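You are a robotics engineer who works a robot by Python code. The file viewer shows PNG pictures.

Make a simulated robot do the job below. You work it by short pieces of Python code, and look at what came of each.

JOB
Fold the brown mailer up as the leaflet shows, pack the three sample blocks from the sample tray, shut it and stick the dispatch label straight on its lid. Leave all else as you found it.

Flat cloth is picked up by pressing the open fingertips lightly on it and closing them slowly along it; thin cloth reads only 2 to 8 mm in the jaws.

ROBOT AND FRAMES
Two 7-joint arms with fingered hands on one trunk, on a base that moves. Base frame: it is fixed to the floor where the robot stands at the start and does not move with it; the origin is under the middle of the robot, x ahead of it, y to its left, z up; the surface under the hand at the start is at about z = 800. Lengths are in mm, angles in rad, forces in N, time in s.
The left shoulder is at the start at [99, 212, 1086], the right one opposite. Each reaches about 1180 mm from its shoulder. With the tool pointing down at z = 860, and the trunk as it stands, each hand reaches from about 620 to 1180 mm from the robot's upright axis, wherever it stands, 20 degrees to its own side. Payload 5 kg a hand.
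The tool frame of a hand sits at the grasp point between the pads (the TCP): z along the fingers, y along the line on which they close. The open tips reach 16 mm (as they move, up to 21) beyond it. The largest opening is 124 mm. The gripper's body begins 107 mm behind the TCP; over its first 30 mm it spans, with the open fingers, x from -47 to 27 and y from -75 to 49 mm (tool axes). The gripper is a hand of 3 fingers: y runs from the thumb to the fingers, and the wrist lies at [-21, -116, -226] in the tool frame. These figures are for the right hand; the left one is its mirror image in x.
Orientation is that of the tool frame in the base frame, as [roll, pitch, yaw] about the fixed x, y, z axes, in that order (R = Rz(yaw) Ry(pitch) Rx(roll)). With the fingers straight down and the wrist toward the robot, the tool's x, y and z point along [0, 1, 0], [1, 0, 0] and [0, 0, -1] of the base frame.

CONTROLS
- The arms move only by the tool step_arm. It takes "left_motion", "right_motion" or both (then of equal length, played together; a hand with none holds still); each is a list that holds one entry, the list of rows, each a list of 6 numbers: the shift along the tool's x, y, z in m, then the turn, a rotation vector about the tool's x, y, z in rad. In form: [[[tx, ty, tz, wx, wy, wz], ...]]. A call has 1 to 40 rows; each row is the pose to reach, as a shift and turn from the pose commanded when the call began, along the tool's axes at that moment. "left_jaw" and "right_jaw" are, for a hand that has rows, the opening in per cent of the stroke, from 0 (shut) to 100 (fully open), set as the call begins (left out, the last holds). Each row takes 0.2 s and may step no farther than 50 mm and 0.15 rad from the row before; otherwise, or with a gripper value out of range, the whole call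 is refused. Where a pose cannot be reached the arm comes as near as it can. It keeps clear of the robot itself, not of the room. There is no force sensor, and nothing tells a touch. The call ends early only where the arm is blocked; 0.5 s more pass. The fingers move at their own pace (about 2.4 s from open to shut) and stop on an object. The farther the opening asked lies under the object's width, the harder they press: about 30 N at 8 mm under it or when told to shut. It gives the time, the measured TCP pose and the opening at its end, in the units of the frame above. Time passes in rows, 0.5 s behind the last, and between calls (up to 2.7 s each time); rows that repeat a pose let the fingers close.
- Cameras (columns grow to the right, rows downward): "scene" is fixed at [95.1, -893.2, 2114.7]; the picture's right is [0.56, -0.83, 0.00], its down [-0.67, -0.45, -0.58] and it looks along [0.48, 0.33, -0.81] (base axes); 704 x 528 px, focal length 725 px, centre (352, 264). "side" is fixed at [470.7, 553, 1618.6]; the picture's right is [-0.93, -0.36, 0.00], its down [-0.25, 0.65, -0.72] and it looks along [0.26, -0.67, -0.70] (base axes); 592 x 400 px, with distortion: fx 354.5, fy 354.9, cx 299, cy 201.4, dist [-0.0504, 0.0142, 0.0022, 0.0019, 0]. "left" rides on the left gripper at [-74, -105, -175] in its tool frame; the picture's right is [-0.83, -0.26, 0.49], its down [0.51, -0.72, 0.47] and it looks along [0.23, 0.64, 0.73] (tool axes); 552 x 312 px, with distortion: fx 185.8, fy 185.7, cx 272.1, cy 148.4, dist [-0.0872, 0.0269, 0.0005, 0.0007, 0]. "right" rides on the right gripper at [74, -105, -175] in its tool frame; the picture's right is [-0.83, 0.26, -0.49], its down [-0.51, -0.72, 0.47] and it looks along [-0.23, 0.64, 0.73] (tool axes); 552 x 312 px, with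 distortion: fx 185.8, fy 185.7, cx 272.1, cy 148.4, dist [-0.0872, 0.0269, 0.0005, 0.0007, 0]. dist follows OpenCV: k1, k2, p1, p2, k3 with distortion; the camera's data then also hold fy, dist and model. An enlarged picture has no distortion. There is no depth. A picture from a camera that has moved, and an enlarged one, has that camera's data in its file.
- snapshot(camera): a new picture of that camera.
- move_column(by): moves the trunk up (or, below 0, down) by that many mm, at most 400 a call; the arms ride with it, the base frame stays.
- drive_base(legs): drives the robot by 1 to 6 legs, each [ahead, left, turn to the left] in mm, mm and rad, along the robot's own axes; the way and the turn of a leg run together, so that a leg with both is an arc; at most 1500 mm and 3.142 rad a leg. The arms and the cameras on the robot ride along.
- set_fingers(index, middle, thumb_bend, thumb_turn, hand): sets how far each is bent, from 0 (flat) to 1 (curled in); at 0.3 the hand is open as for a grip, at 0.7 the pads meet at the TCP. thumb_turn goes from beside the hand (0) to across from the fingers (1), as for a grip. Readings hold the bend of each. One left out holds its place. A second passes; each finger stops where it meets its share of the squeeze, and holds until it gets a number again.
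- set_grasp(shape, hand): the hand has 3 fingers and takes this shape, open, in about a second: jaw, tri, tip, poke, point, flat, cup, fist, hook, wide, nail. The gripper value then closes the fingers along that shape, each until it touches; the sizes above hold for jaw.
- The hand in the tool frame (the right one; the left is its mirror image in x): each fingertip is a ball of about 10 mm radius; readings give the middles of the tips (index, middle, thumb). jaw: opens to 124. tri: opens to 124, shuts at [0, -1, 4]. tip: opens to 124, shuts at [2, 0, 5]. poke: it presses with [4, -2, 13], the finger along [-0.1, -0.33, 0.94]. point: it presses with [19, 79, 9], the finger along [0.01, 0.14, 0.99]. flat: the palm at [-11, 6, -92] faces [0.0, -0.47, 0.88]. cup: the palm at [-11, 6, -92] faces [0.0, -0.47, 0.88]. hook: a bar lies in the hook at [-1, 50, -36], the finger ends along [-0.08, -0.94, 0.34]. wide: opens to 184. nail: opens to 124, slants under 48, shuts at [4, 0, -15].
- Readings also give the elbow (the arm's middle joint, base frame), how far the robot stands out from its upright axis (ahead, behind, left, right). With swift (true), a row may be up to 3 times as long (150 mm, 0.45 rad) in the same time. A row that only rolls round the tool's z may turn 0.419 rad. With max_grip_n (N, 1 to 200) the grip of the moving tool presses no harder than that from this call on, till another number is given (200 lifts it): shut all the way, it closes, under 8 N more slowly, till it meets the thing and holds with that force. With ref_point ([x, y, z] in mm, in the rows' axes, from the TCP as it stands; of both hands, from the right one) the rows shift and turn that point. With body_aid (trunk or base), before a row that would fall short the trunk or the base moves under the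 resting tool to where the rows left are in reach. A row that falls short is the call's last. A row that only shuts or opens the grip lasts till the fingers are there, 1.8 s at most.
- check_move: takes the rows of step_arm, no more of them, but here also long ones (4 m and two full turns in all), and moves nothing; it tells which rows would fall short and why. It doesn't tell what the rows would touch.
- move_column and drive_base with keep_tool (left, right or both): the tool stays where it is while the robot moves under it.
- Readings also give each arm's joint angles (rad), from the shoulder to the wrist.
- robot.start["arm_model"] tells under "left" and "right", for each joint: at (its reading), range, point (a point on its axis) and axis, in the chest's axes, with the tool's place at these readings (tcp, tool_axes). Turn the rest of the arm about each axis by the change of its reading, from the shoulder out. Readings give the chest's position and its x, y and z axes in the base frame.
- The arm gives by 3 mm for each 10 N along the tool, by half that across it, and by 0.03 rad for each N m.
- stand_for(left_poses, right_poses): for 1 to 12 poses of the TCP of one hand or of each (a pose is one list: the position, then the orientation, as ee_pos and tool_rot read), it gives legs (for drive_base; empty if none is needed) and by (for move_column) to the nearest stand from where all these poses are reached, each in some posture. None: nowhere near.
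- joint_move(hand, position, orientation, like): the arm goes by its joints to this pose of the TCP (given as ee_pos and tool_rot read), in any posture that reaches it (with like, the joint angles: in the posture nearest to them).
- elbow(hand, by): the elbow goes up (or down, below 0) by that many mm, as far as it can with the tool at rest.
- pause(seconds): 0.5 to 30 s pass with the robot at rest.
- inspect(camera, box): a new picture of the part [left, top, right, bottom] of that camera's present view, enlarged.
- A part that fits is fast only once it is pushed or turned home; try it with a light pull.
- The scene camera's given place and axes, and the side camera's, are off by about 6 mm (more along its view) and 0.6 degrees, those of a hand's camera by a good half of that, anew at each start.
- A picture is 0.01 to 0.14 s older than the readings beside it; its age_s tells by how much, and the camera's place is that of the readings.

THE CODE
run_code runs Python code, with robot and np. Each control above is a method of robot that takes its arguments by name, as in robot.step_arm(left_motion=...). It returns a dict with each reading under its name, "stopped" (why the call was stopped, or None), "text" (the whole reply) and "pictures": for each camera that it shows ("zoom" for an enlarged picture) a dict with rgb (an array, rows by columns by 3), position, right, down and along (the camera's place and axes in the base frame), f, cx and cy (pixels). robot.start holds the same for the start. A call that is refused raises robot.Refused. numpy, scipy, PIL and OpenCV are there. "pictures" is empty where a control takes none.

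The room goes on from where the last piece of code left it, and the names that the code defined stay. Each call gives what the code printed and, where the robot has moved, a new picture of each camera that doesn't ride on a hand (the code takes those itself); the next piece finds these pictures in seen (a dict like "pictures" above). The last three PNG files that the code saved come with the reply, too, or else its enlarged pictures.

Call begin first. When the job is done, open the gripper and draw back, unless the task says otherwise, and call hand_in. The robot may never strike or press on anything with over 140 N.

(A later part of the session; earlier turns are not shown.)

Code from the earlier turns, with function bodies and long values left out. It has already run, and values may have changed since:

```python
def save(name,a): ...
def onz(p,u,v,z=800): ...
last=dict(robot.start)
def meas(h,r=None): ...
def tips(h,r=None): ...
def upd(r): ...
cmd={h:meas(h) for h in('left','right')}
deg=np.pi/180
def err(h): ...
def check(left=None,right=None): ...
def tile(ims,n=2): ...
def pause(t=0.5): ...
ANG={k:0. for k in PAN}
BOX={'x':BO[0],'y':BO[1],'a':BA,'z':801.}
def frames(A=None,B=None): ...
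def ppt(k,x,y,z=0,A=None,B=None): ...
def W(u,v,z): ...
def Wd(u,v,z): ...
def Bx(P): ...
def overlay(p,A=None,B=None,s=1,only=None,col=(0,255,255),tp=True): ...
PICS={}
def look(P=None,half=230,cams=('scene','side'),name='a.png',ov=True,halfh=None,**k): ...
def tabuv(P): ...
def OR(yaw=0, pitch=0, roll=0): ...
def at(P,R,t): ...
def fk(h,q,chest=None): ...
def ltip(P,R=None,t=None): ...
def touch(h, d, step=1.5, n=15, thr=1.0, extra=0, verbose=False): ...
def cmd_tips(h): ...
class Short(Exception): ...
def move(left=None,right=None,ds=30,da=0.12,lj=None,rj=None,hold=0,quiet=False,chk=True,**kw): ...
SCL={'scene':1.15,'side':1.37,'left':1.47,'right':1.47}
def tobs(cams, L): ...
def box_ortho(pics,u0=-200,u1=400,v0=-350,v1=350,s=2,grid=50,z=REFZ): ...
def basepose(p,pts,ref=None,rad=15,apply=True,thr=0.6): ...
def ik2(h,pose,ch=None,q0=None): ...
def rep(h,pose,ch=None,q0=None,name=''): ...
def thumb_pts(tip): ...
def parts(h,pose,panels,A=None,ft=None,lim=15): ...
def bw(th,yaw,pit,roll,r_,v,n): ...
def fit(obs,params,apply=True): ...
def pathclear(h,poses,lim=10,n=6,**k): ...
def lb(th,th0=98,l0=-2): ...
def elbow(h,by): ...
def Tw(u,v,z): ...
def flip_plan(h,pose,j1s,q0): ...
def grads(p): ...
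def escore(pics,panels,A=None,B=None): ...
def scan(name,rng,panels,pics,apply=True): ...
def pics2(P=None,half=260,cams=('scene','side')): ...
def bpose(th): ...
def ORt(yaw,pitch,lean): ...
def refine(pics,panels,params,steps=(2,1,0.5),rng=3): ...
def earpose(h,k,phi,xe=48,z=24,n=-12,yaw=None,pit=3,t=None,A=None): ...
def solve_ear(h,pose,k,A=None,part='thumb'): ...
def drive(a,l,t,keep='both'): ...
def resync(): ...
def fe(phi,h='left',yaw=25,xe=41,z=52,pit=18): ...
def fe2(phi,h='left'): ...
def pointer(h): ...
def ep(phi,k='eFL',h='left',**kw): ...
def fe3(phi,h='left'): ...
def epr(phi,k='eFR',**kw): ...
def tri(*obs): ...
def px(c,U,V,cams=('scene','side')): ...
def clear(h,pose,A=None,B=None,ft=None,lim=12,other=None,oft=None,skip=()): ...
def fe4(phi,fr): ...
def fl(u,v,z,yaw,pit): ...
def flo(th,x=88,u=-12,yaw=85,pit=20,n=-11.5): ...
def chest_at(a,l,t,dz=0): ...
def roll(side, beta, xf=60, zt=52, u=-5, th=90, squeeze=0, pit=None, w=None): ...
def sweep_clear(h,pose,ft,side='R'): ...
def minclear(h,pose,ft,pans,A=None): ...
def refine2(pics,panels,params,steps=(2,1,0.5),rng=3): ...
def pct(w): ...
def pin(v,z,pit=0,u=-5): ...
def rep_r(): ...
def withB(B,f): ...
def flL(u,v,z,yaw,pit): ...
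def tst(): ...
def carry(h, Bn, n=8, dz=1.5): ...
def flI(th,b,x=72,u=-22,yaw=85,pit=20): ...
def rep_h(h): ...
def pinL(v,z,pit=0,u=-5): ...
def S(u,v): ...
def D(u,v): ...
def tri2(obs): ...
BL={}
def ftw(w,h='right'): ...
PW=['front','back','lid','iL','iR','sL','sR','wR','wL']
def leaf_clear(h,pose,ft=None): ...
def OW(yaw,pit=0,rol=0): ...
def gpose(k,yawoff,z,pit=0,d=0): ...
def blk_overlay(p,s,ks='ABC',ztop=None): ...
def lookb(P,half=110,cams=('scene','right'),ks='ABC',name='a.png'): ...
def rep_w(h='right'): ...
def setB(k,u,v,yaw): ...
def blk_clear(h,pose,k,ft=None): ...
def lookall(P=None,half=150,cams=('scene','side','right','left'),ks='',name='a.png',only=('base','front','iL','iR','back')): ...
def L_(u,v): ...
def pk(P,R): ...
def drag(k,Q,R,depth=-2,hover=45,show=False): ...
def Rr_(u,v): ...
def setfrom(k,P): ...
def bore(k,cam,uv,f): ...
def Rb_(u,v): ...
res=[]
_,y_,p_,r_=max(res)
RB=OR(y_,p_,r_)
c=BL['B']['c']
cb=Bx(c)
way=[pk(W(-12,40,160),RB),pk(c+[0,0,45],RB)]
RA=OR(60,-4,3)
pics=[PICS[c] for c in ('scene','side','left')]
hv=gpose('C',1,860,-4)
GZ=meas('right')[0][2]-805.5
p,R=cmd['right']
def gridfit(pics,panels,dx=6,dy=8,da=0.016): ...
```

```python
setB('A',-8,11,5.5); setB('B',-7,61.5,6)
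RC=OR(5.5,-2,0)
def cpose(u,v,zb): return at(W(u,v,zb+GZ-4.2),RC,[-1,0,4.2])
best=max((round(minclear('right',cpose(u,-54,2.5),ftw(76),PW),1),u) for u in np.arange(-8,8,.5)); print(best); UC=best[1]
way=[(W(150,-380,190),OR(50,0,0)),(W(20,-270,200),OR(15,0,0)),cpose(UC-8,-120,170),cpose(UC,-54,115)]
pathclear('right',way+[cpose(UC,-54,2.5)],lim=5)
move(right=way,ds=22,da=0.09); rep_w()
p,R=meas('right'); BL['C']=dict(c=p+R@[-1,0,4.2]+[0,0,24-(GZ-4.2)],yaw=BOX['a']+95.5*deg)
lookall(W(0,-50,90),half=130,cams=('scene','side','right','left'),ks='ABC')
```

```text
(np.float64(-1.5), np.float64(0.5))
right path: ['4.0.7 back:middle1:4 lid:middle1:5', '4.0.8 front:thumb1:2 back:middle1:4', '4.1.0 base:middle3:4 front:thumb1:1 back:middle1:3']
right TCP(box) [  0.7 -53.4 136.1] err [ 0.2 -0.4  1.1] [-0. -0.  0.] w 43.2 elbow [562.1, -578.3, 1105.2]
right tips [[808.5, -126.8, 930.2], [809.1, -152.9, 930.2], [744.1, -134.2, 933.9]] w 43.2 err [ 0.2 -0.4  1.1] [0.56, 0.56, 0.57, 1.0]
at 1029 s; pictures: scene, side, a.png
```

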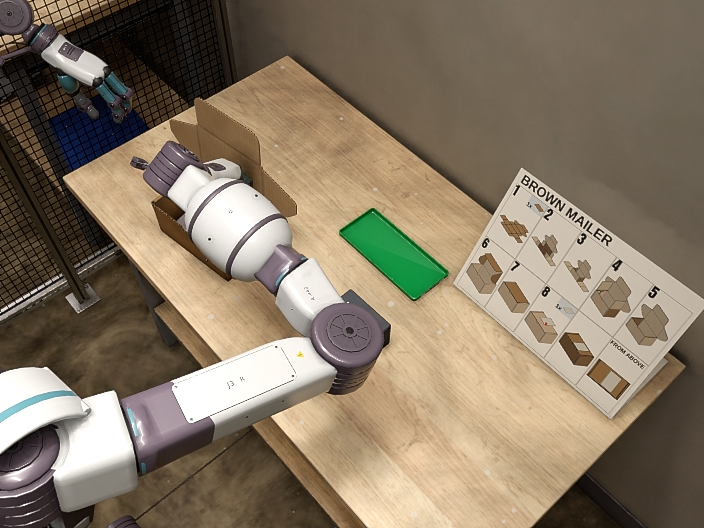

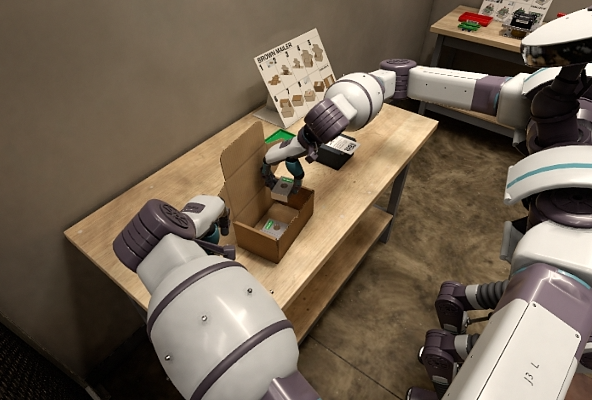

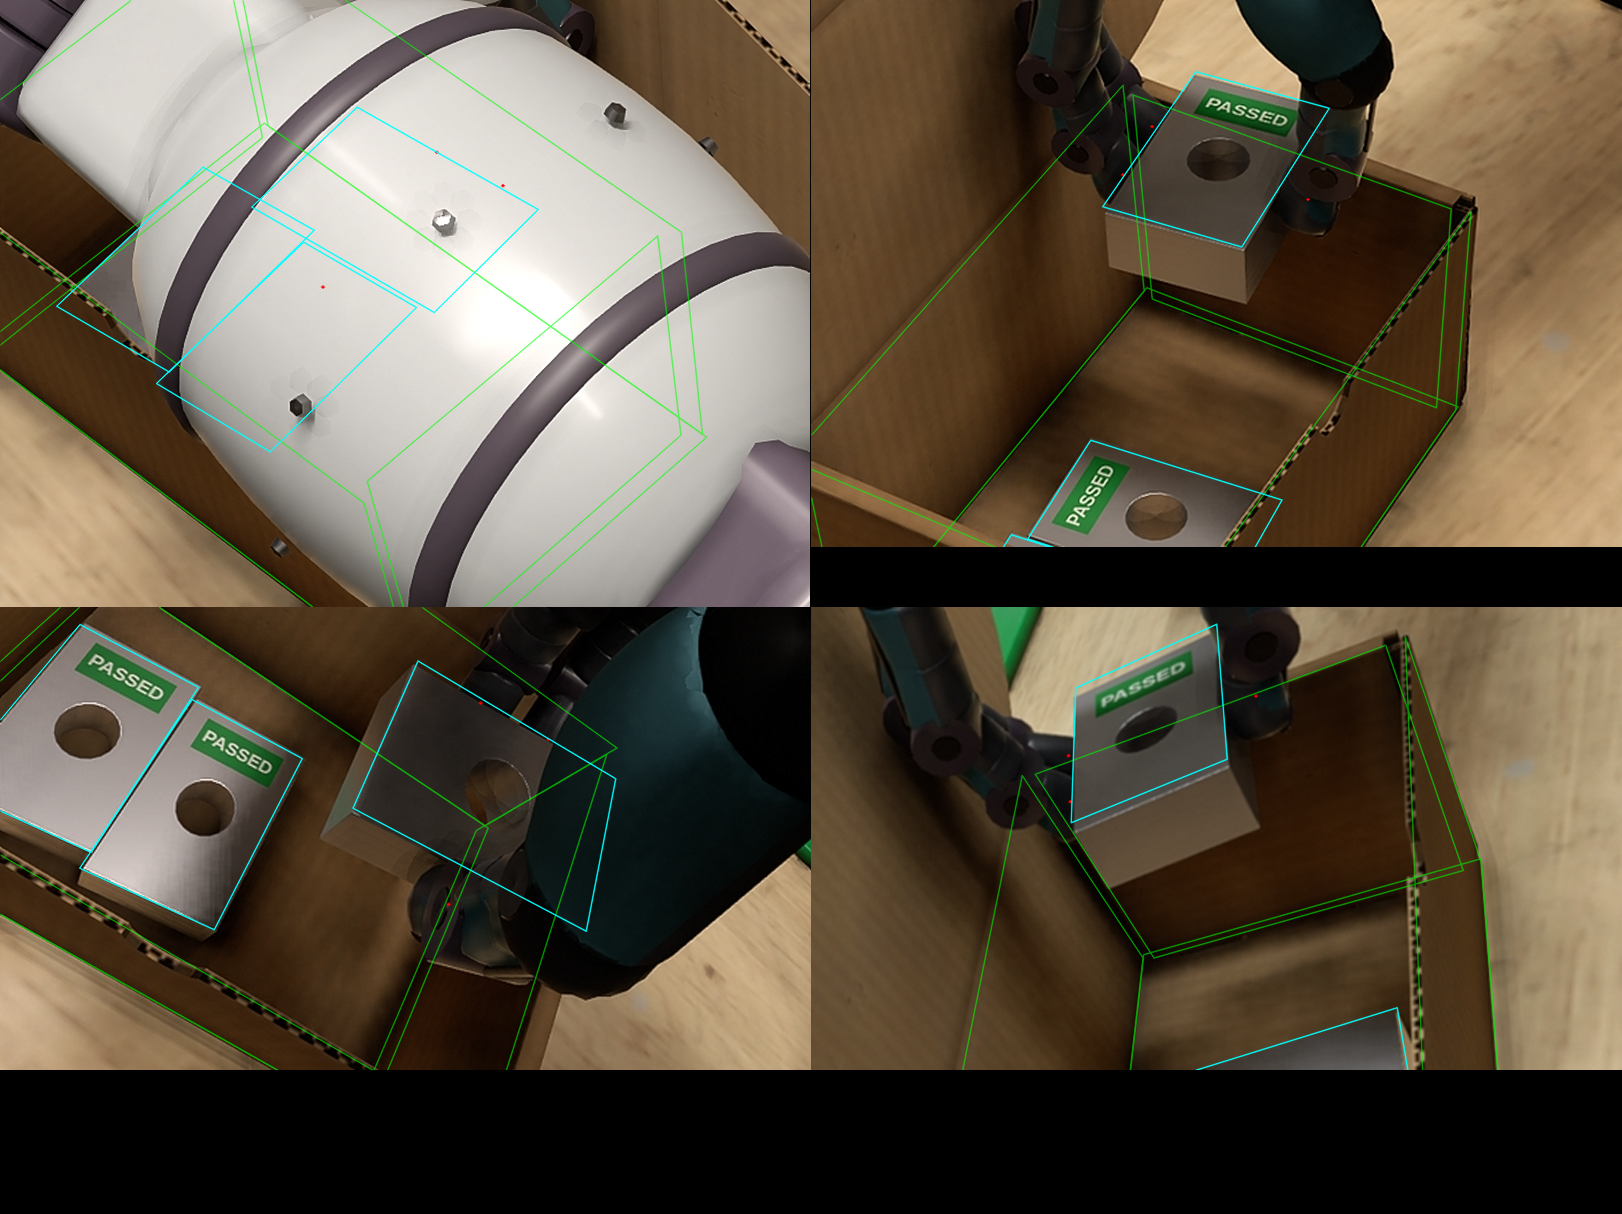

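```python
for zb in (70,34,18,6):
    move(right=cpose(UC,-54.5,zb),ds=7,hold=1,quiet=True); rep_h('right')
    if err('right')[0][2]>3.5: print('resistance'); break
p,R=meas('right'); BL['C']['c']=p+R@[-1,0,4.2]+[0,0,22-(GZ-4.2)]
lookall(W(0,-50,30),half=130,cams=('side','right','left'),ks='ABC')
```

```text
right tips [[31.0, -42.0, 84.0], [35.0, -65.0, 84.0], [-32.0, -56.0, 88.0]] w 43.7 err [ 0.8 -0.   0.3] [0.56, 0.56, 0.57, 1.0]
right tips [[30.0, -42.0, 48.0], [32.0, -65.0, 48.0], [-33.0, -55.0, 53.0]] w 43.1 err [-0.2  0.5  0.1] [0.56, 0.56, 0.57, 1.0]
right tips [[29.0, -44.0, 34.0], [31.0, -67.0, 33.0], [-34.0, -58.0, 37.0]] w 42.7 err [-1.3 -1.5  1.3] [0.57, 0.56, 0.57, 1.0]
right tips [[29.0, -44.0, 21.0], [31.0, -66.0, 20.0], [-34.0, -58.0, 25.0]] w 42.8 err [-1.2 -0.9  0.4] [0.57, 0.56, 0.57, 1.0]
at 1034 s; pictures: scene, side, a.png
```

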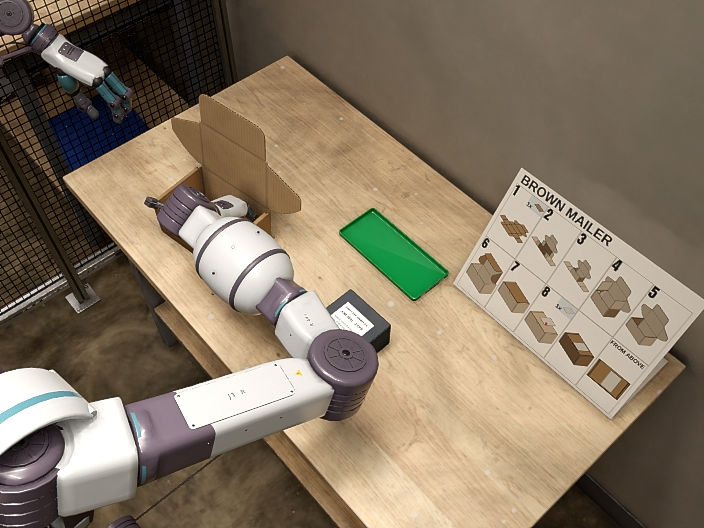

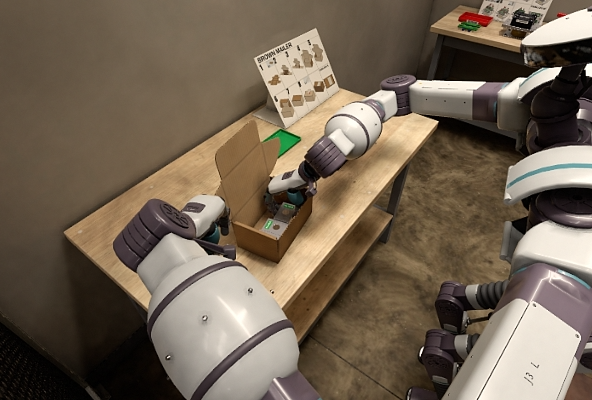

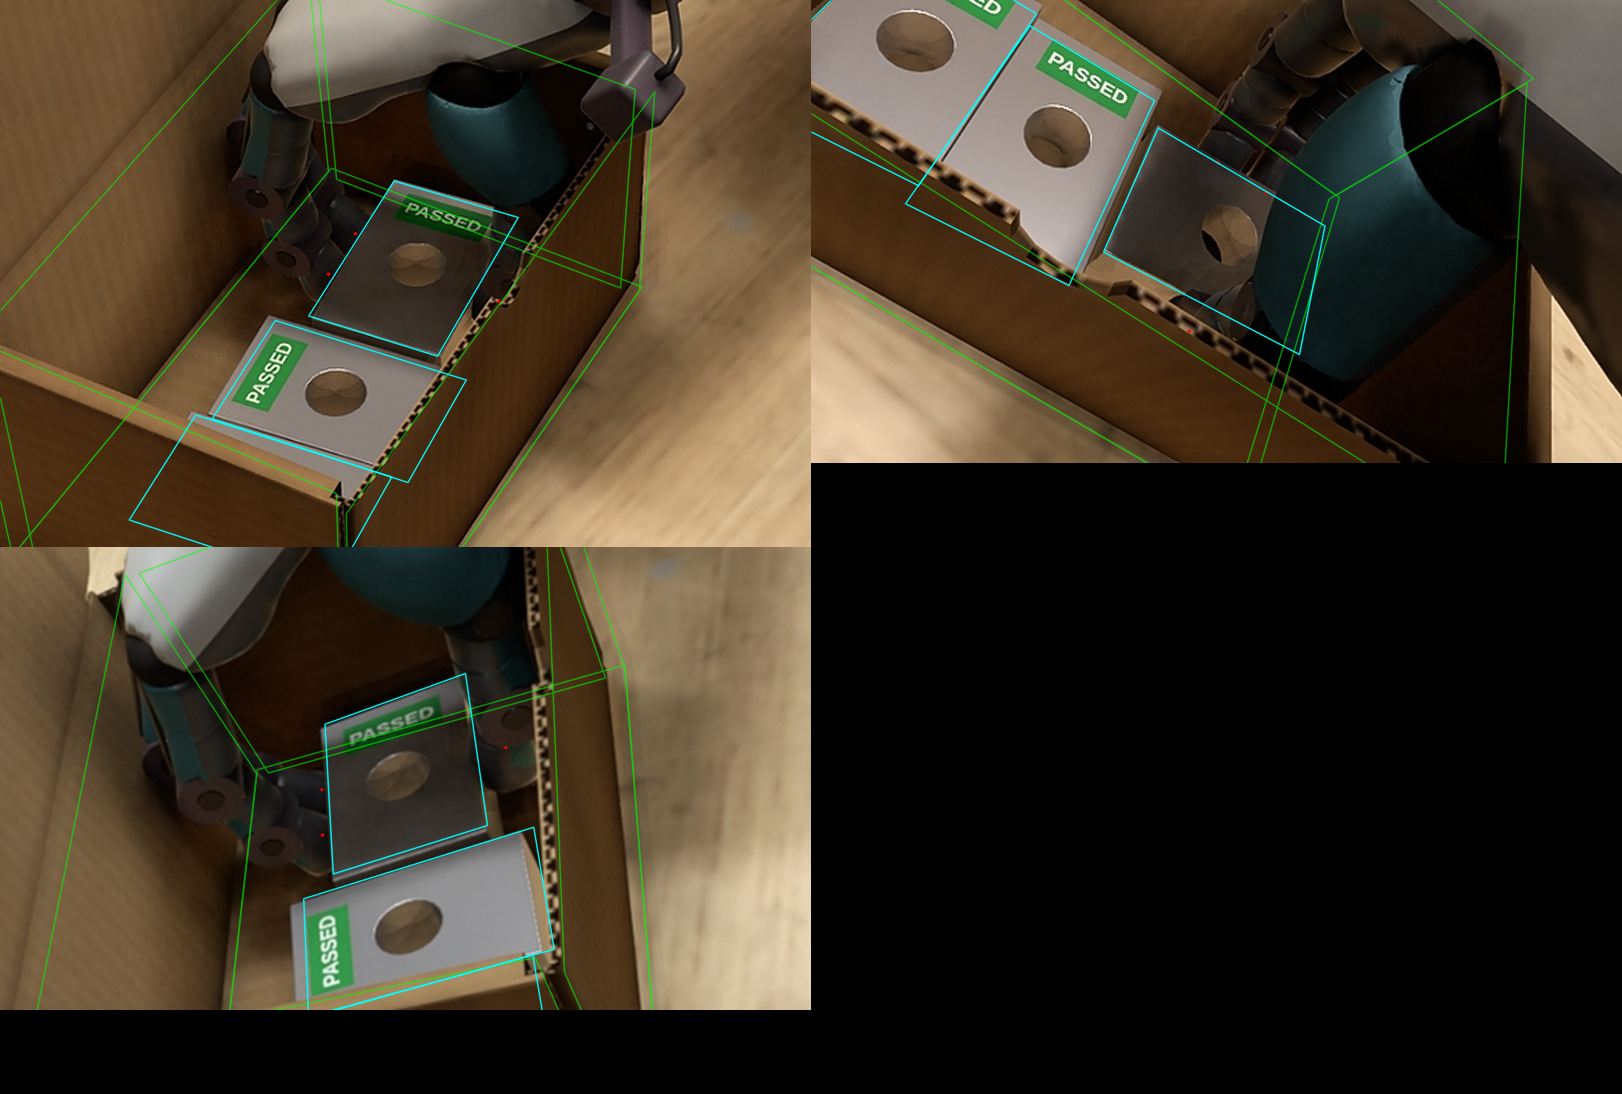

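```python
move(right=cpose(UC-3,-51,5),ds=2,hold=1,quiet=True); rep_h('right')
move(right=cpose(UC-3,-51,2.5),ds=2,hold=1,quiet=True); rep_h('right')
move(right=cmd['right'],rj=pct(73.5),hold=3,quiet=True); rep_h('right')
move(right=cpose(UC-3,-51,40),ds=5,quiet=True); rep_h('right')
move(right=[cpose(UC-3,-51,130),(W(-70,-170,220),OR(30,0,0)),(W(-60,-300,230),OR(40,0,0))],ds=15)
setB('C',-3,-51,95.5)
lookall(W(0,0,50),half=170,cams=('scene','side','left'),ks='')
gridfit([PICS[c] for c in ('scene','side','left')],['front','oL','oR'],dx=6,dy=4)
pics=[PICS[c] for c in ('scene','side','left')]
look(W(20,0,130),half=250,cams=('scene','side','left','right'),halfh=250,ov=False)
pics=[PICS[c] for c in ('scene','side','left','right')]
refine2(pics,['back','lid','wL','wR','tuck'],['back','lid','back','lid','tuck','wL','wR'],steps=(1,0.5))
lookall(W(0,0,30),half=140,cams=('scene','side','left','right'),ks='',name='b.png')
save('a.png',tile([overlay(p,s=SCL[c]) for c,p in zip(('scene','side','left','right'),pics)]))
```

```text
right tips [[27.0, -39.0, 21.0], [29.0, -63.0, 22.0], [-36.0, -53.0, 25.0]] w 42.8 err [-0.5 -0.1  1.8] [0.57, 0.56, 0.57, 1.0]
right tips [[27.0, -40.0, 17.0], [30.0, -63.0, 18.0], [-36.0, -54.0, 21.0]] w 42.8 err [ 0.2 -0.7  0.2] [0.57, 0.56, 0.57, 1.0]
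right tips [[31.0, -39.0, 16.0], [35.0, -63.0, 18.0], [-39.0, -52.0, 20.0]] w 52.1 err [-0.2 -0.1  0.2] [0.54, 0.53, 0.53, 1.0]
right tips [[34.0, -38.0, 54.0], [36.0, -63.0, 55.0], [-39.0, -54.0, 58.0]] w 52.4 err [ 0.8 -0.5  0.4] [0.53, 0.53, 0.53, 1.0]
right TCP(box) [ -60.3 -299.9  229.8] err [-0.3  0.1 -0.2] [ 0. -0.  0.] w 52.4 elbow [341.0, -799.9, 1154.3]
(np.float64(29.511334206574897), np.float64(4.0), np.float64(0.0), 0.016)
{'x': 787.345, 'y': -82.727, 'a': -0.104, 'front': 89.5, 'back': 82.0, 'lid': -8.961}
{'back': 87.0, 'lid': -5.961, 'tuck': 0.5, 'wL': -0.27, 'wR': -2.941}
at 1046 s; pictures: scene, side, b.png, a.png
```

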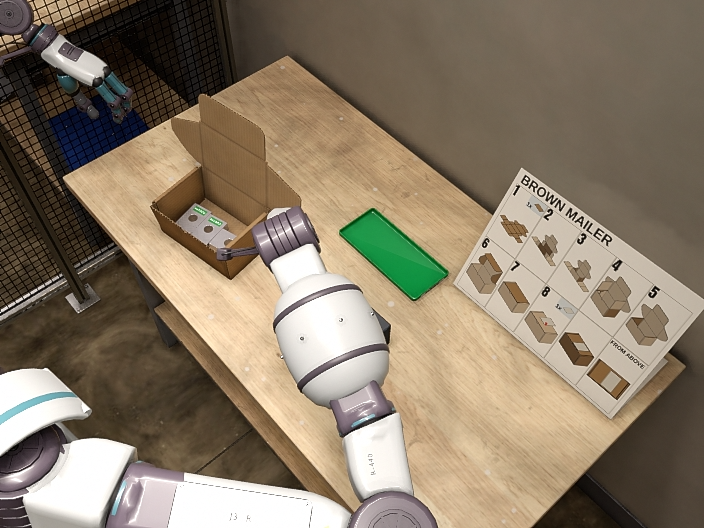

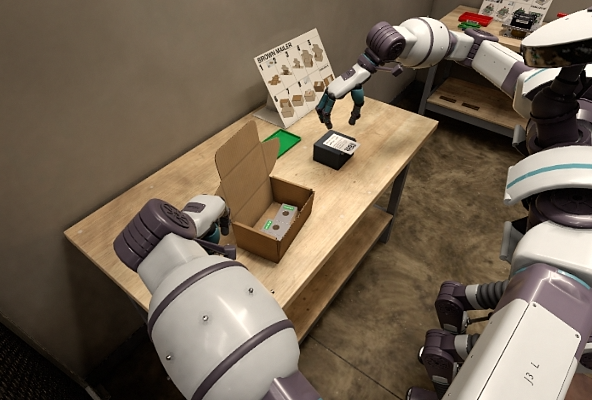

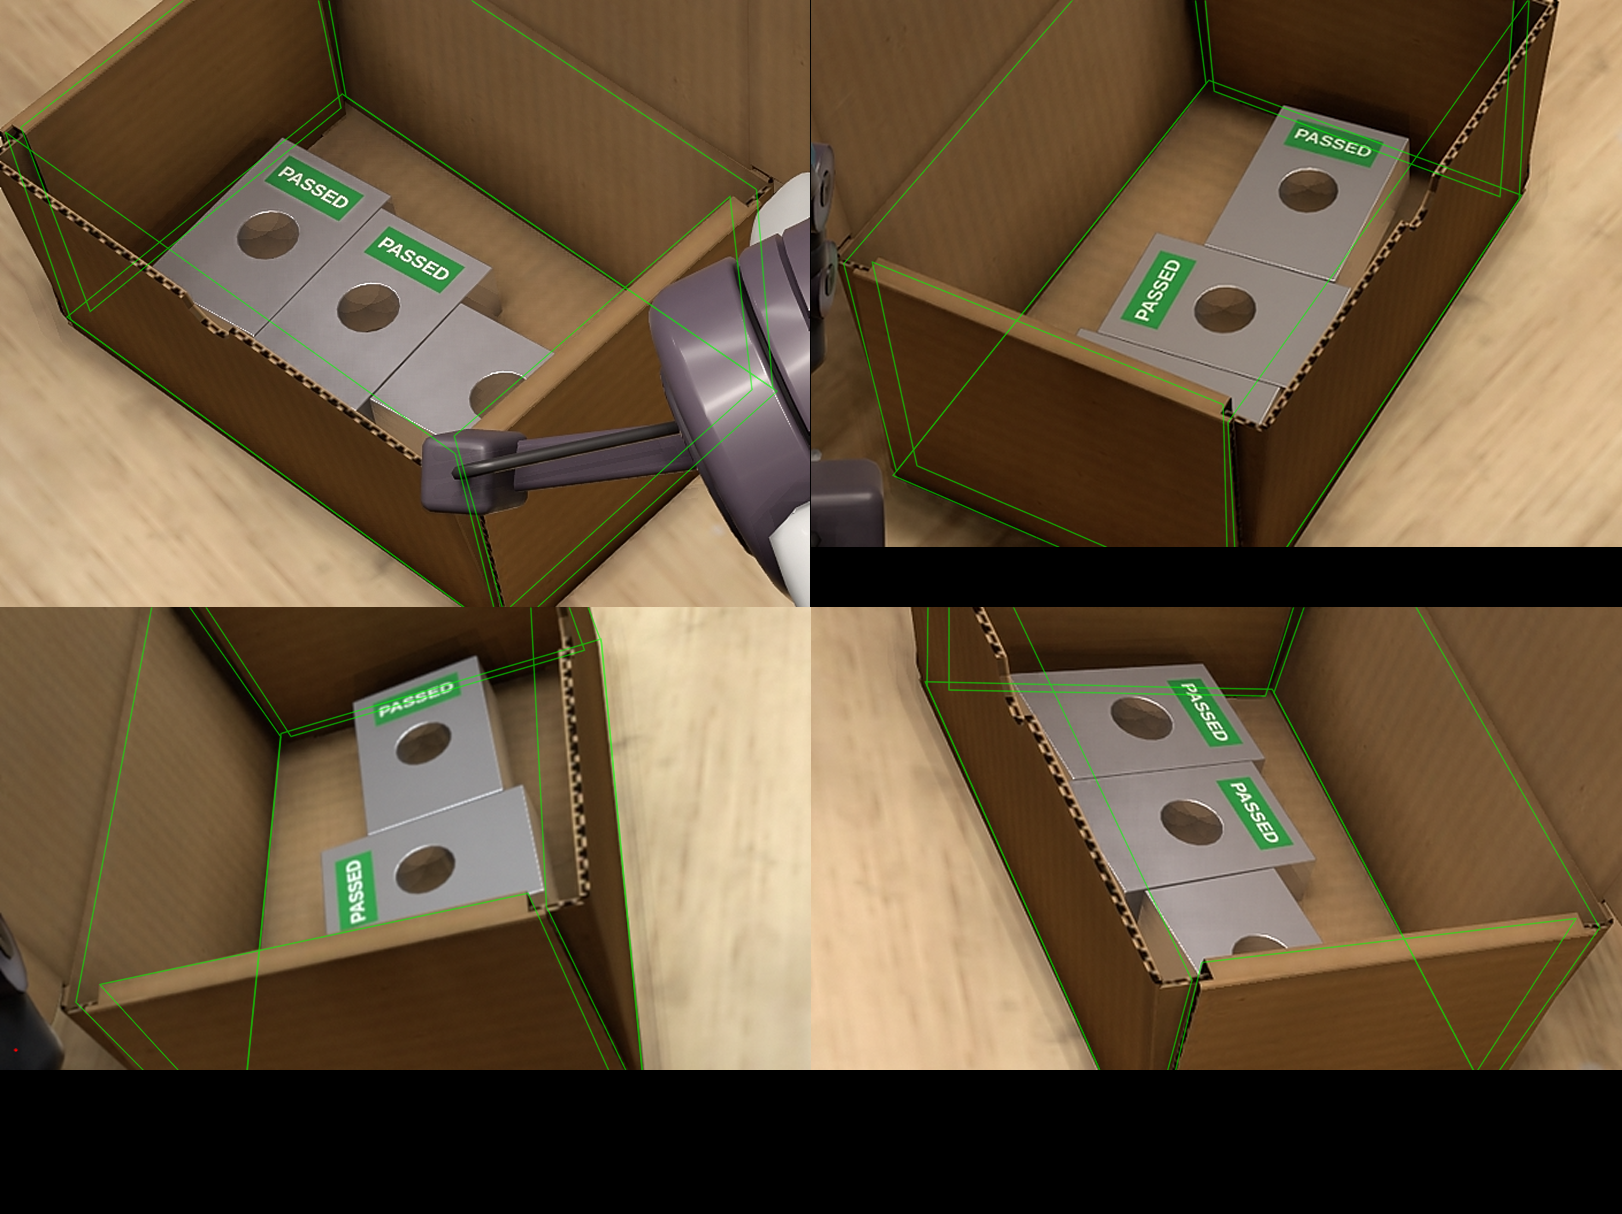

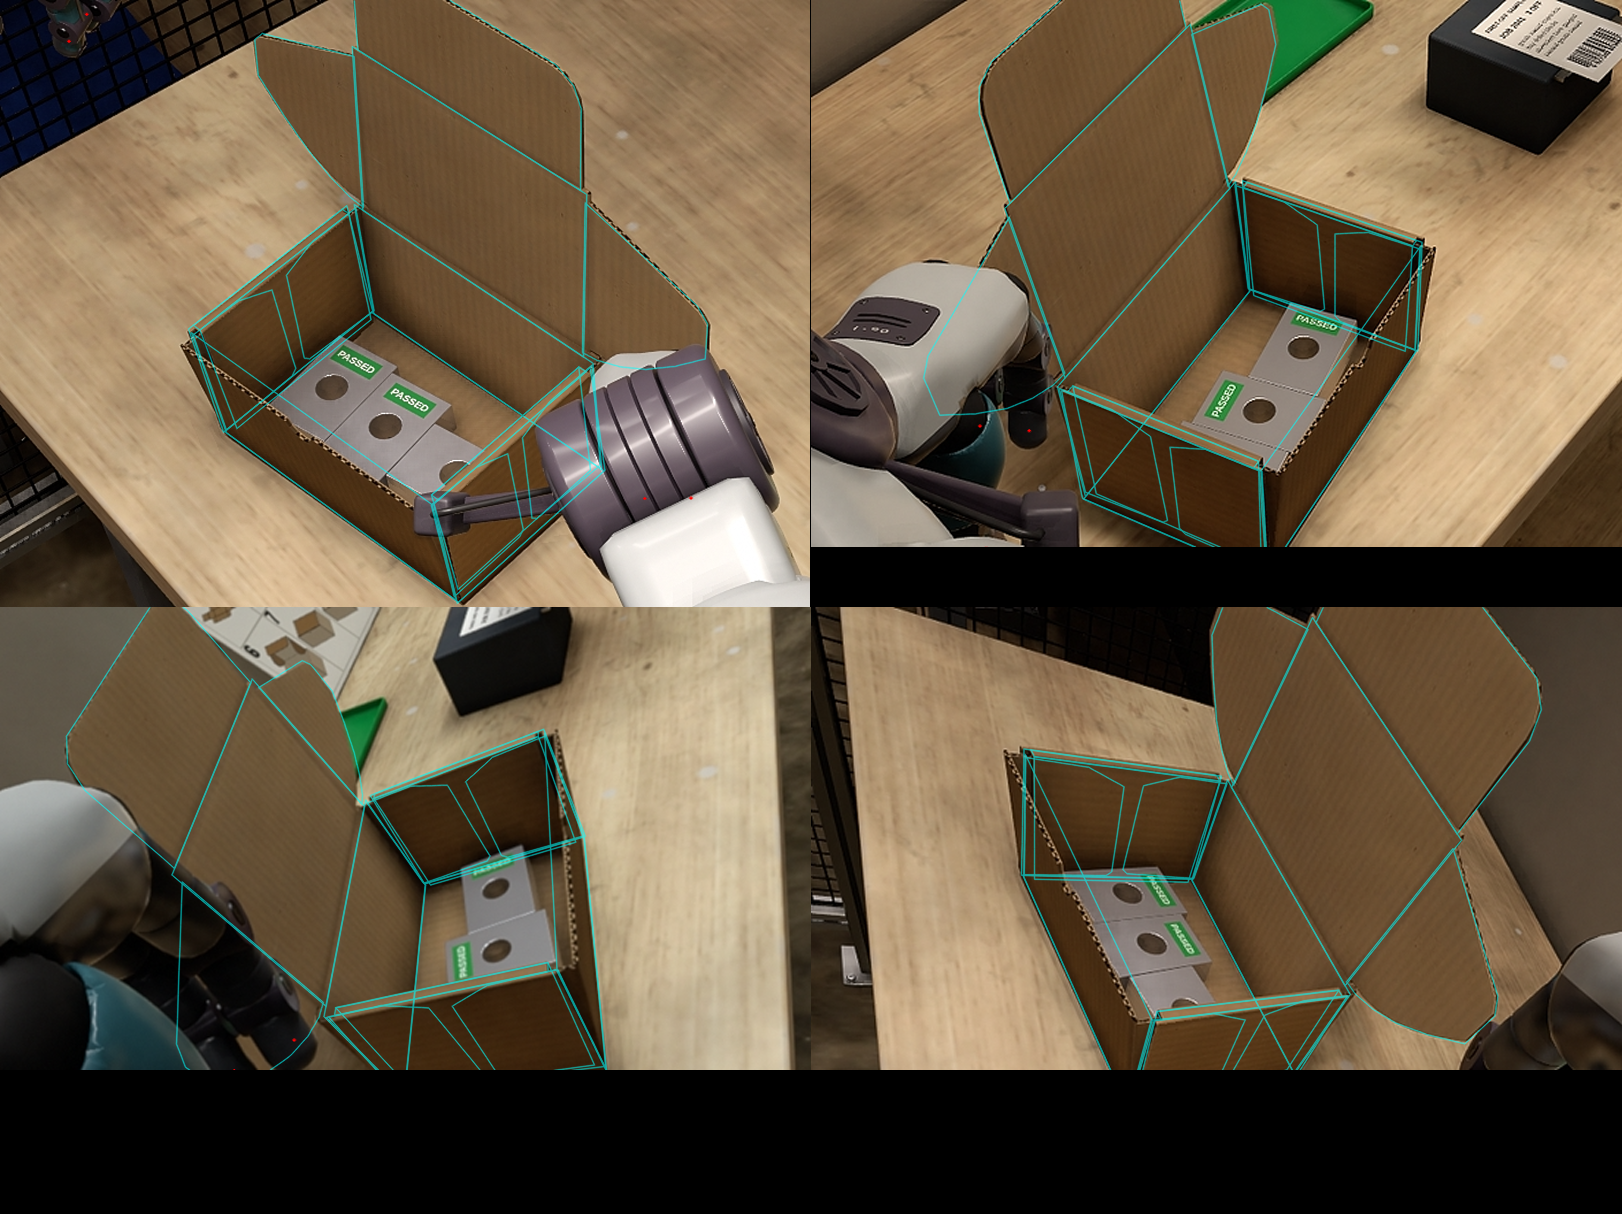

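```python
def Lb_(u,v): return ((u+.5)/1.47-.5,(v-607+.5)/1.47-.5)
def Rc_(u,v): return ((u-811+.5)/1.47-.5,(v-607+.5)/1.47-.5)
print('C side',[Bx(onz(PICS['side'],*D(*c),826.5)).round(1) for c in ((1283,106),(1409,139))],'foot',Bx(onz(PICS['side'],*D(1215,98),802.5)).round(1))
print('C left',[Bx(onz(PICS['left'],*Lb_(*c),826.5)).round(1) for c in ((353,702),(476,656))],'foot',Bx(onz(PICS['left'],*Lb_(300,742),802.5)).round(1))
print('B scene',[Bx(onz(PICS['scene'],*S(*c),826.5)).round(1) for c in ((283,138),(165,258))],'foot',Bx(onz(PICS['scene'],*S(343,113),802.5)).round(1))
print('B right',[Bx(onz(PICS['right'],*Rc_(*c),826.5)).round(1) for c in ((1203,663),(1008,675))])
print('front ends',[Bx(onz(PICS['left'],*Lb_(*c),826.5)).round(1) for c in ((523,787),(543,890))])
print(scan('front',np.arange(78,93,.5),['front'],pics))
refine2(pics,['front','oL','oR','sL','sR'],['x','y','a','front'],steps=(0.5,),rng=2)
best=max((escore(pics,['back','lid','wL','wR','tuck'],{'back':b,'lid':l,'wR':0,'wL':0,'tuck':0},None),b,l) for b in np.arange(81,90,1.) for l in np.arange(-10,3,1.)); print(best)
ANG.update(back=best[1],lid=best[2],wR=0,wL=0,tuck=0)
```

```text
C side [array([ 21.6, -86.9,  26.5]), array([-27.8, -92.9,  26.5])] foot [ 59.1 -99.6   2.5]
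C left [array([ 22.7, -84.3,  26.5]), array([-26.6, -89.5,  26.5])] foot [ 56.7 -97.5   2.5]
B scene [array([26.4, 90.1, 26.5]), array([-37.8,  82. ,  26.5])] foot [ 60.1 100.    2.5]
B right [array([27.1, 94.9, 26.5]), array([-47.5,  85.7,  26.5])]
front ends [array([-42.2, -14.4,  26.5]), array([-47.1,  33.8,  26.5])]
(83.5, np.float64(1.89))
{'x': 786.845, 'y': -82.227, 'a': -0.102, 'front': 84.0}
(np.float64(68.56559780529703), np.float64(85.0), np.float64(-3.0))
at 1046 s; pictures: none, as the robot has not moved
```

```python
ftC=np.array([[8.3,12.6,5.],[-14.5,11.9,5.],[0.1,-13.5,4.]]); ftCL=ftC*[-1,1,1]
UP={'back':90,'lid':0}
def wingpose(h,om,x=62,d=72,A=None,pit=45,yaw=None,n=-12.5):
    k='wR' if h=='right' else 'wL'; sg=1 if h=='right' else -1
    yaw=np.interp(om,[0,60,125],[115,92,68]) if yaw is None else yaw
    A={**UP,**(A or {}),k:om}; P=ppt(k,x,sg*(d-65),n,A=A); R=OR(sg*yaw,pit,0); ft=ftC if h=='right' else ftCL
    ps=at(P,R,ft[0]); T=frames(A)[k]; nrm=T[:3,2]
    for _ in range(3):   # back off until the nearest part just touches
        c=minclear(h,ps,ft,[k],A); ps=(ps[0]+nrm*c,R)
    return ps
print(Bx(ppt('wR',62,7,0,A={**UP,'wR':0})),Bx(ppt('wL',62,-7,0,A={**UP,'wL':0})))
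for om in (-15,0,20,40,60,80,100,122):
    ps=wingpose('right',om); A={**UP,'wR':om}
    print(om,Bx(ps[0]).round(),parts('right',ps,['wR','lid','tuck','oR','sR'],A=A,ft=ftC,lim=8),clear('right',ps,A=A,ft=ftC,lim=-99))
def tuckpose(t,lam=-3,x=60,pit=None,v=0,back=87):
    A={'back':back,'lid':lam+90-back,'tuck':t}; P=ppt('tuck',x,v,0,A=A)
    pit=np.interp(t+lam,[-8,95],[12,70]) if pit is None else pit
    return at(P,OR(0,pit,0),[-2,0,4.3]),A
for t in (0,20,45,70,98):
    ps,A=tuckpose(t); A['wR']=84; print(t,Bx(ps[0]).round(),parts('right',ps,['tuck','lid','wR','wL','front'],A=A,ft=ftC,lim=8))
for st in [(0,0,0),(-80,40,0)]:
    ch=chest_at(*st); print(st); q=np.array(last['right_joint angles'])
    for om in (-15,60,122): q=rep('right',wingpose('right',om),ch,q,f'w{om}')
    for t in (0,45,98): q=rep('right',tuckpose(t)[0],ch,q,f't{t}')
    q=np.array(last['left_joint angles'])
    for om in (-15,45,92): q=rep('left',wingpose('left',om),ch,q,f'w{om}'); print('      elbow table',tabuv(fk('left',q,ch)[2][3]).round())
```

```text
[  67.  -159.   176.3] [ 67.  159.  176.3]
-15 [ 107. -162.  171.] {'wR:index2': 1, 'wR:index3': 0} 
0 [  91. -167.  171.] {'wR:index2': 4, 'wR:index3': 0} 
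20 [  68. -168.  171.] {'wR:index2': 6, 'wR:index3': 0} 
40 [  46. -163.  171.] {'wR:index2': 7, 'wR:index3': 0} 
60 [  28. -150.  171.] {'wR:index3': 0} 
80 [  15. -132.  171.] {'wR:index3': 0, 'wR:middle3': 7} 
100 [   9. -111.  171.] {'wR:index3': 0, 'wR:middle2': 7, 'wR:middle3': 2} 
122 [ 10. -92. 171.] {'wR:index3': 4, 'wR:middle2': 5, 'wR:middle3': 0} 
0 [ 81.   2. 298.] {'tuck:index2': -1, 'tuck:index3': -1, 'tuck:middle2': 2, 'tuck:middle3': 0, 'tuck:thumb3': 2}
20 [ 60.   2. 295.] {'tuck:index2': 2, 'tuck:index3': 1, 'tuck:middle2': 5, 'tuck:middle3': 1, 'tuck:thumb3': 2}
45 [ 36.   2. 282.] {'tuck:index2': 6, 'tuck:index3': 1, 'tuck:middle3': 1, 'tuck:thumb3': 2}
70 [ 20.   2. 260.] {'tuck:index3': 1, 'tuck:middle3': 0, 'tuck:thumb3': 2}
98 [ 15.   2. 230.] {'tuck:index3': 0, 'tuck:middle3': -1, 'tuck:thumb3': 1}
(0, 0, 0)
w-15     r e0 [ 1.6   0.34 -0.76  0.95  2.27 -1.7  -1.42] elb [-196. -489.  200.] wr [ 228. -371.  249.]
w60      r e0 [ 1.34  0.63 -0.73  1.63  2.2  -1.06 -1.14] elb [-308. -616.  139.] wr [  57. -390.  249.]
w122     r e0 [ 1.29  0.72 -0.86  1.96  1.65 -0.51 -0.57] elb [-339. -648.  140.] wr [ -56. -325.  249.]
t0       r e0 [ 2.25  0.29 -1.55  1.82  0.83 -1.54  1.52] elb [-149. -458.  470.] wr [-88. -19. 486.]
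t45      r e0 [ 2.02  0.29 -1.53  2.08  0.16 -1.78  1.57] elb [-145. -459.  360.] wr [-198.  -19.  380.]
t98      r e0 [ 1.51  0.29 -1.48  2.06 -0.85 -1.62  1.37] elb [-221. -458.  139.] wr [-236.  -19.  199.]
w-15     l e0 [ 1.84  0.66 -1.31  0.66  2.74 -1.99 -1.75] elb [-210.  335.  302.] wr [228. 371. 249.]
      elbow table [[-230.  229.]]
w45      l e0 [ 1.37  0.91 -0.68  1.28  2.51 -1.56 -1.44] elb [-345.  435.  210.] wr [ 95. 396. 249.]
      elbow table [[-379.  308.]]
w92      l e0 [ 0.99  0.9  -0.27  1.66  2.28 -1.21 -1.19] elb [-431.  443.  139.] wr [ -9. 361. 249.]
      elbow table [[-465.  302.]]
(-80, 40, 0)
w-15     r e10 [ 1.9   0.12 -1.    0.16  2.37 -1.97 -1.76] elb [-217. -341.  320.] wr [ 219. -372.  251.]
w60      r e0 [ 1.39  0.51 -0.6   1.34  2.14 -1.29 -1.21] elb [-350. -527.  139.] wr [  57. -390.  249.]
w122     r e0 [ 1.32  0.67 -0.78  1.74  1.88 -0.64 -0.83] elb [-397. -586.  140.] wr [ -56. -325.  249.]
t0       r e0 [ 2.05  0.31 -1.32  1.67  0.68 -1.54  1.23] elb [-226. -427.  382.] wr [-88. -19. 486.]
t45      r e0 [ 1.84  0.36 -1.33  1.97  0.05 -1.59  1.35] elb [-245. -450.  287.] wr [-198.  -19.  380.]
t98      r e0 [ 1.49  0.37 -1.36  1.96 -0.82 -1.42  1.43] elb [-312. -452.  139.] wr [-236.  -19.  199.]
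w-15     l e46 [ 1.93  0.47 -1.5   0.37  2.84 -1.99 -1.83] elb [-242.  294.  324.] wr [190. 369. 259.]
      elbow table [[-255.  185.]]
w45      l e0 [ 1.54  0.73 -0.77  1.02  2.45 -1.61 -1.47] elb [-347.  413.  221.] wr [ 95. 396. 249.]
      elbow table [[-377.  285.]]
w92      l e0 [ 1.2   0.77 -0.41  1.47  2.2  -1.23 -1.19] elb [-432.  436.  139.] wr [ -9. 361. 249.]
      elbow table [[-465.  295.]]
at 1046 s; pictures: none, as the robot has not moved
```

```python
def wp(h,om,**k): return wingpose(h,om,yaw=np.interp(om,[0,60,125],[104,90,68]),**k)
s=wp('right',-28); s_out=(s[0]+Wd(5,-110,20),s[1])
way=[(W(60,-330,220),OR(80,25,0)),s_out,s]
move(right=cmd['right'],rj=3,hold=4,quiet=True)
pathclear('right',way,lim=8)
arcW=[wp('right',om) for om in (-15,0,12,24,36,48,60)]
print(check(right=way+arcW+[wp('right',o) for o in (80,100,122)]))
move(right=way,ds=22,da=0.1); print(last['right_joint angles'])
move(right=arcW,ds=5,hold=1)
look(W(40,-100,150),half=170,cams=('scene','side','left','right'),halfh=170,ov=True,A={**UP,'wR':60})
```

```text
right path: clear
every row is in reach
right fingertips at the last pose, as now bent (base frame): [[785.0, -161.0, 976.0], [807.0, -171.0, 977.0], [785.0, -181.0, 960.0]]
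right TCP(box) [ 121.1 -155.3  171.7] err [ 0.6 -0.7  0.8] [-0.  0.  0.] w 2.8 elbow [521.7, -596.2, 1014.3]
[1.616, 0.461, -0.934, 1.084, 2.409, -1.412, -1.414]
right TCP(box) [  28.1 -150.9  172. ] err [ 0.8 -0.8  1.1] [-0.  0.  0.] w 3.5 elbow [417.1, -693.3, 980.1]
at 1059 s; pictures: scene, side, a.png
```

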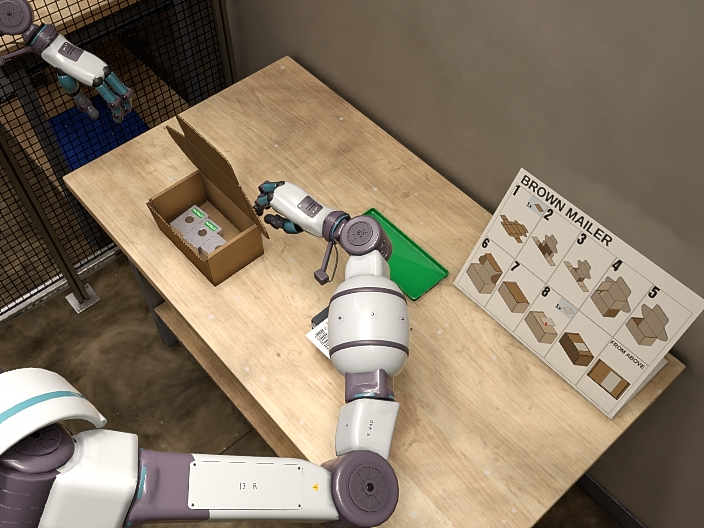

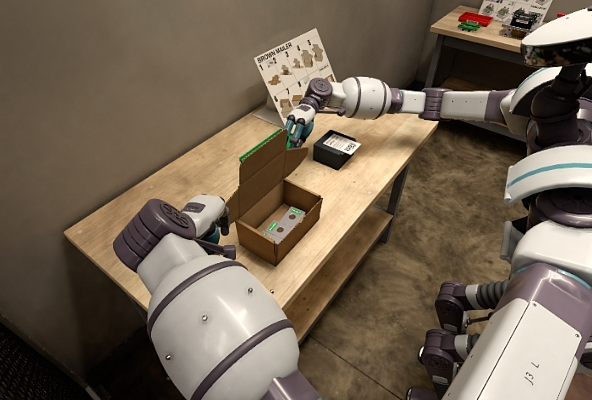

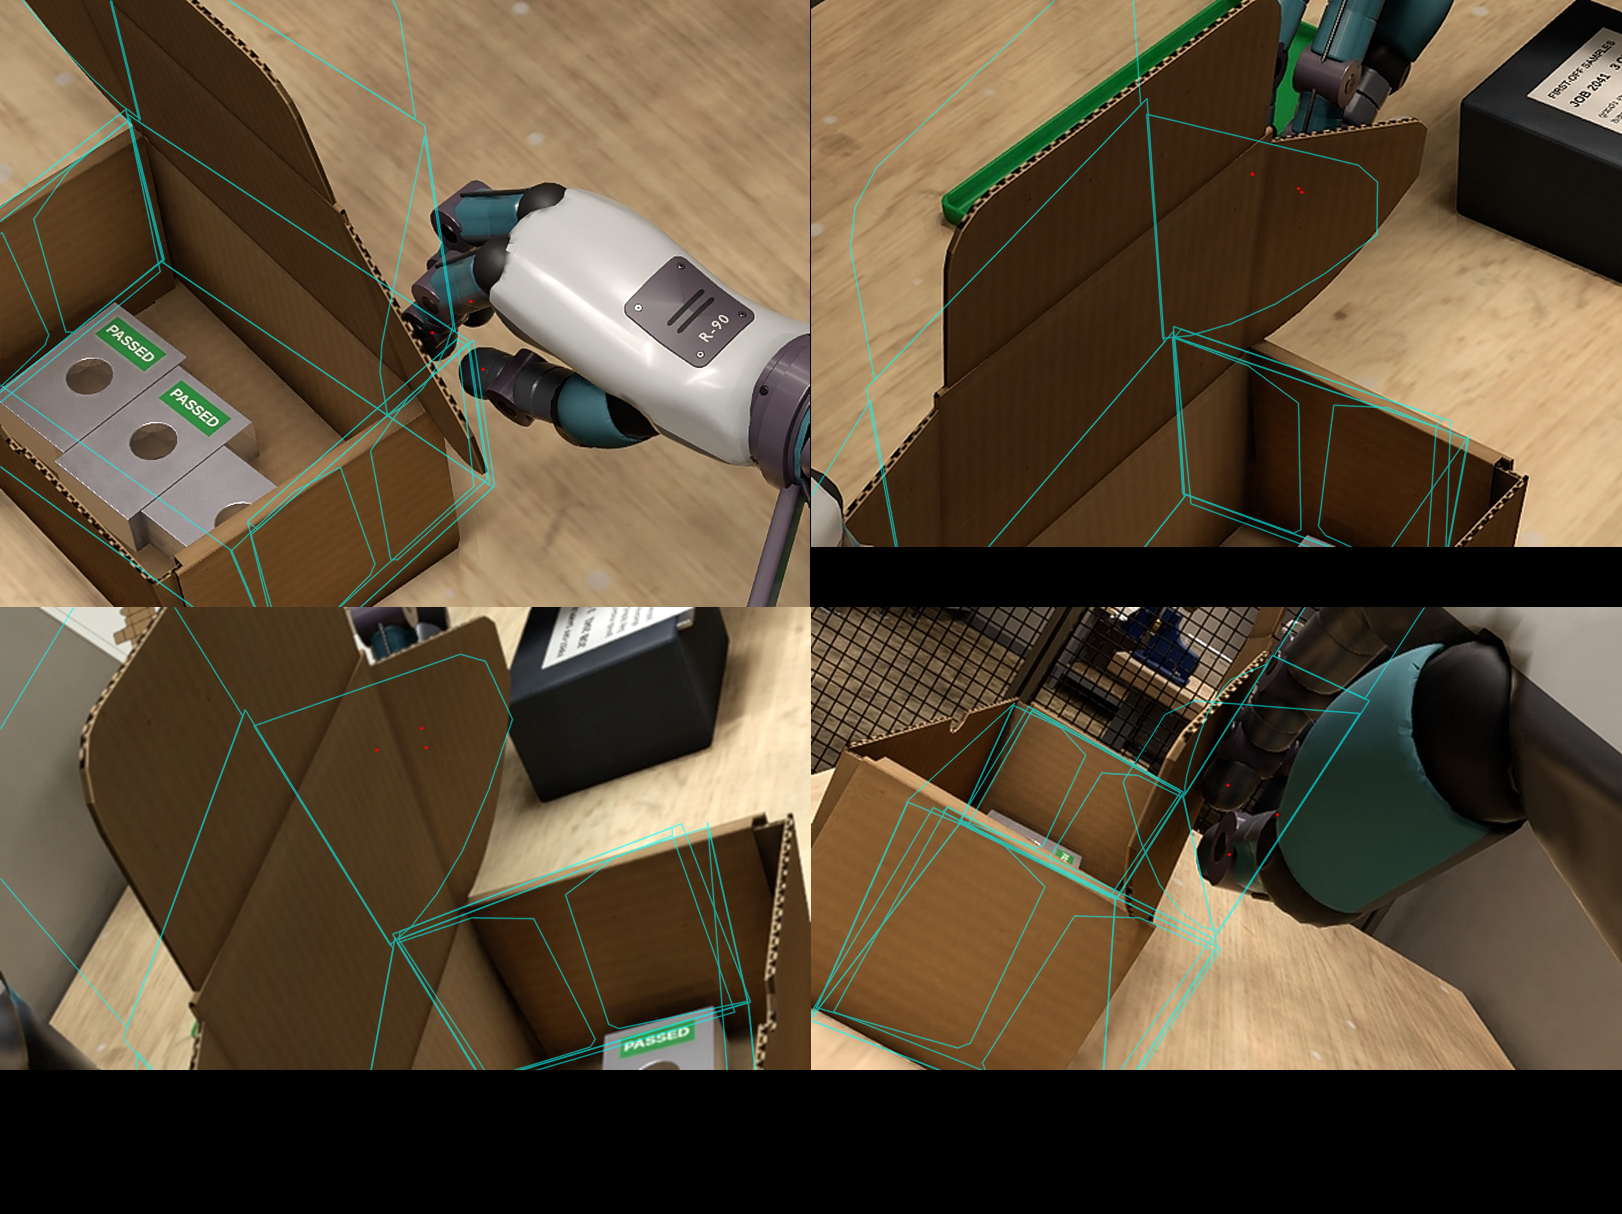

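```python
p,R=cmd['right']
move(right=[(p+Wd(30,-10,0),R),(p+Wd(70,-90,10),R)],ds=10)
look(W(0,0,110),half=230,cams=('scene','side','left','right'),halfh=230,ov=False)
```

```text
right TCP(box) [  96.3 -240.4  181.2] err [-0.9 -0.2  0.3] [ 0.    0.   -0.01] w 3.1 elbow [434.5, -691.3, 996.2]
at 1062 s; pictures: scene, side, a.png
```

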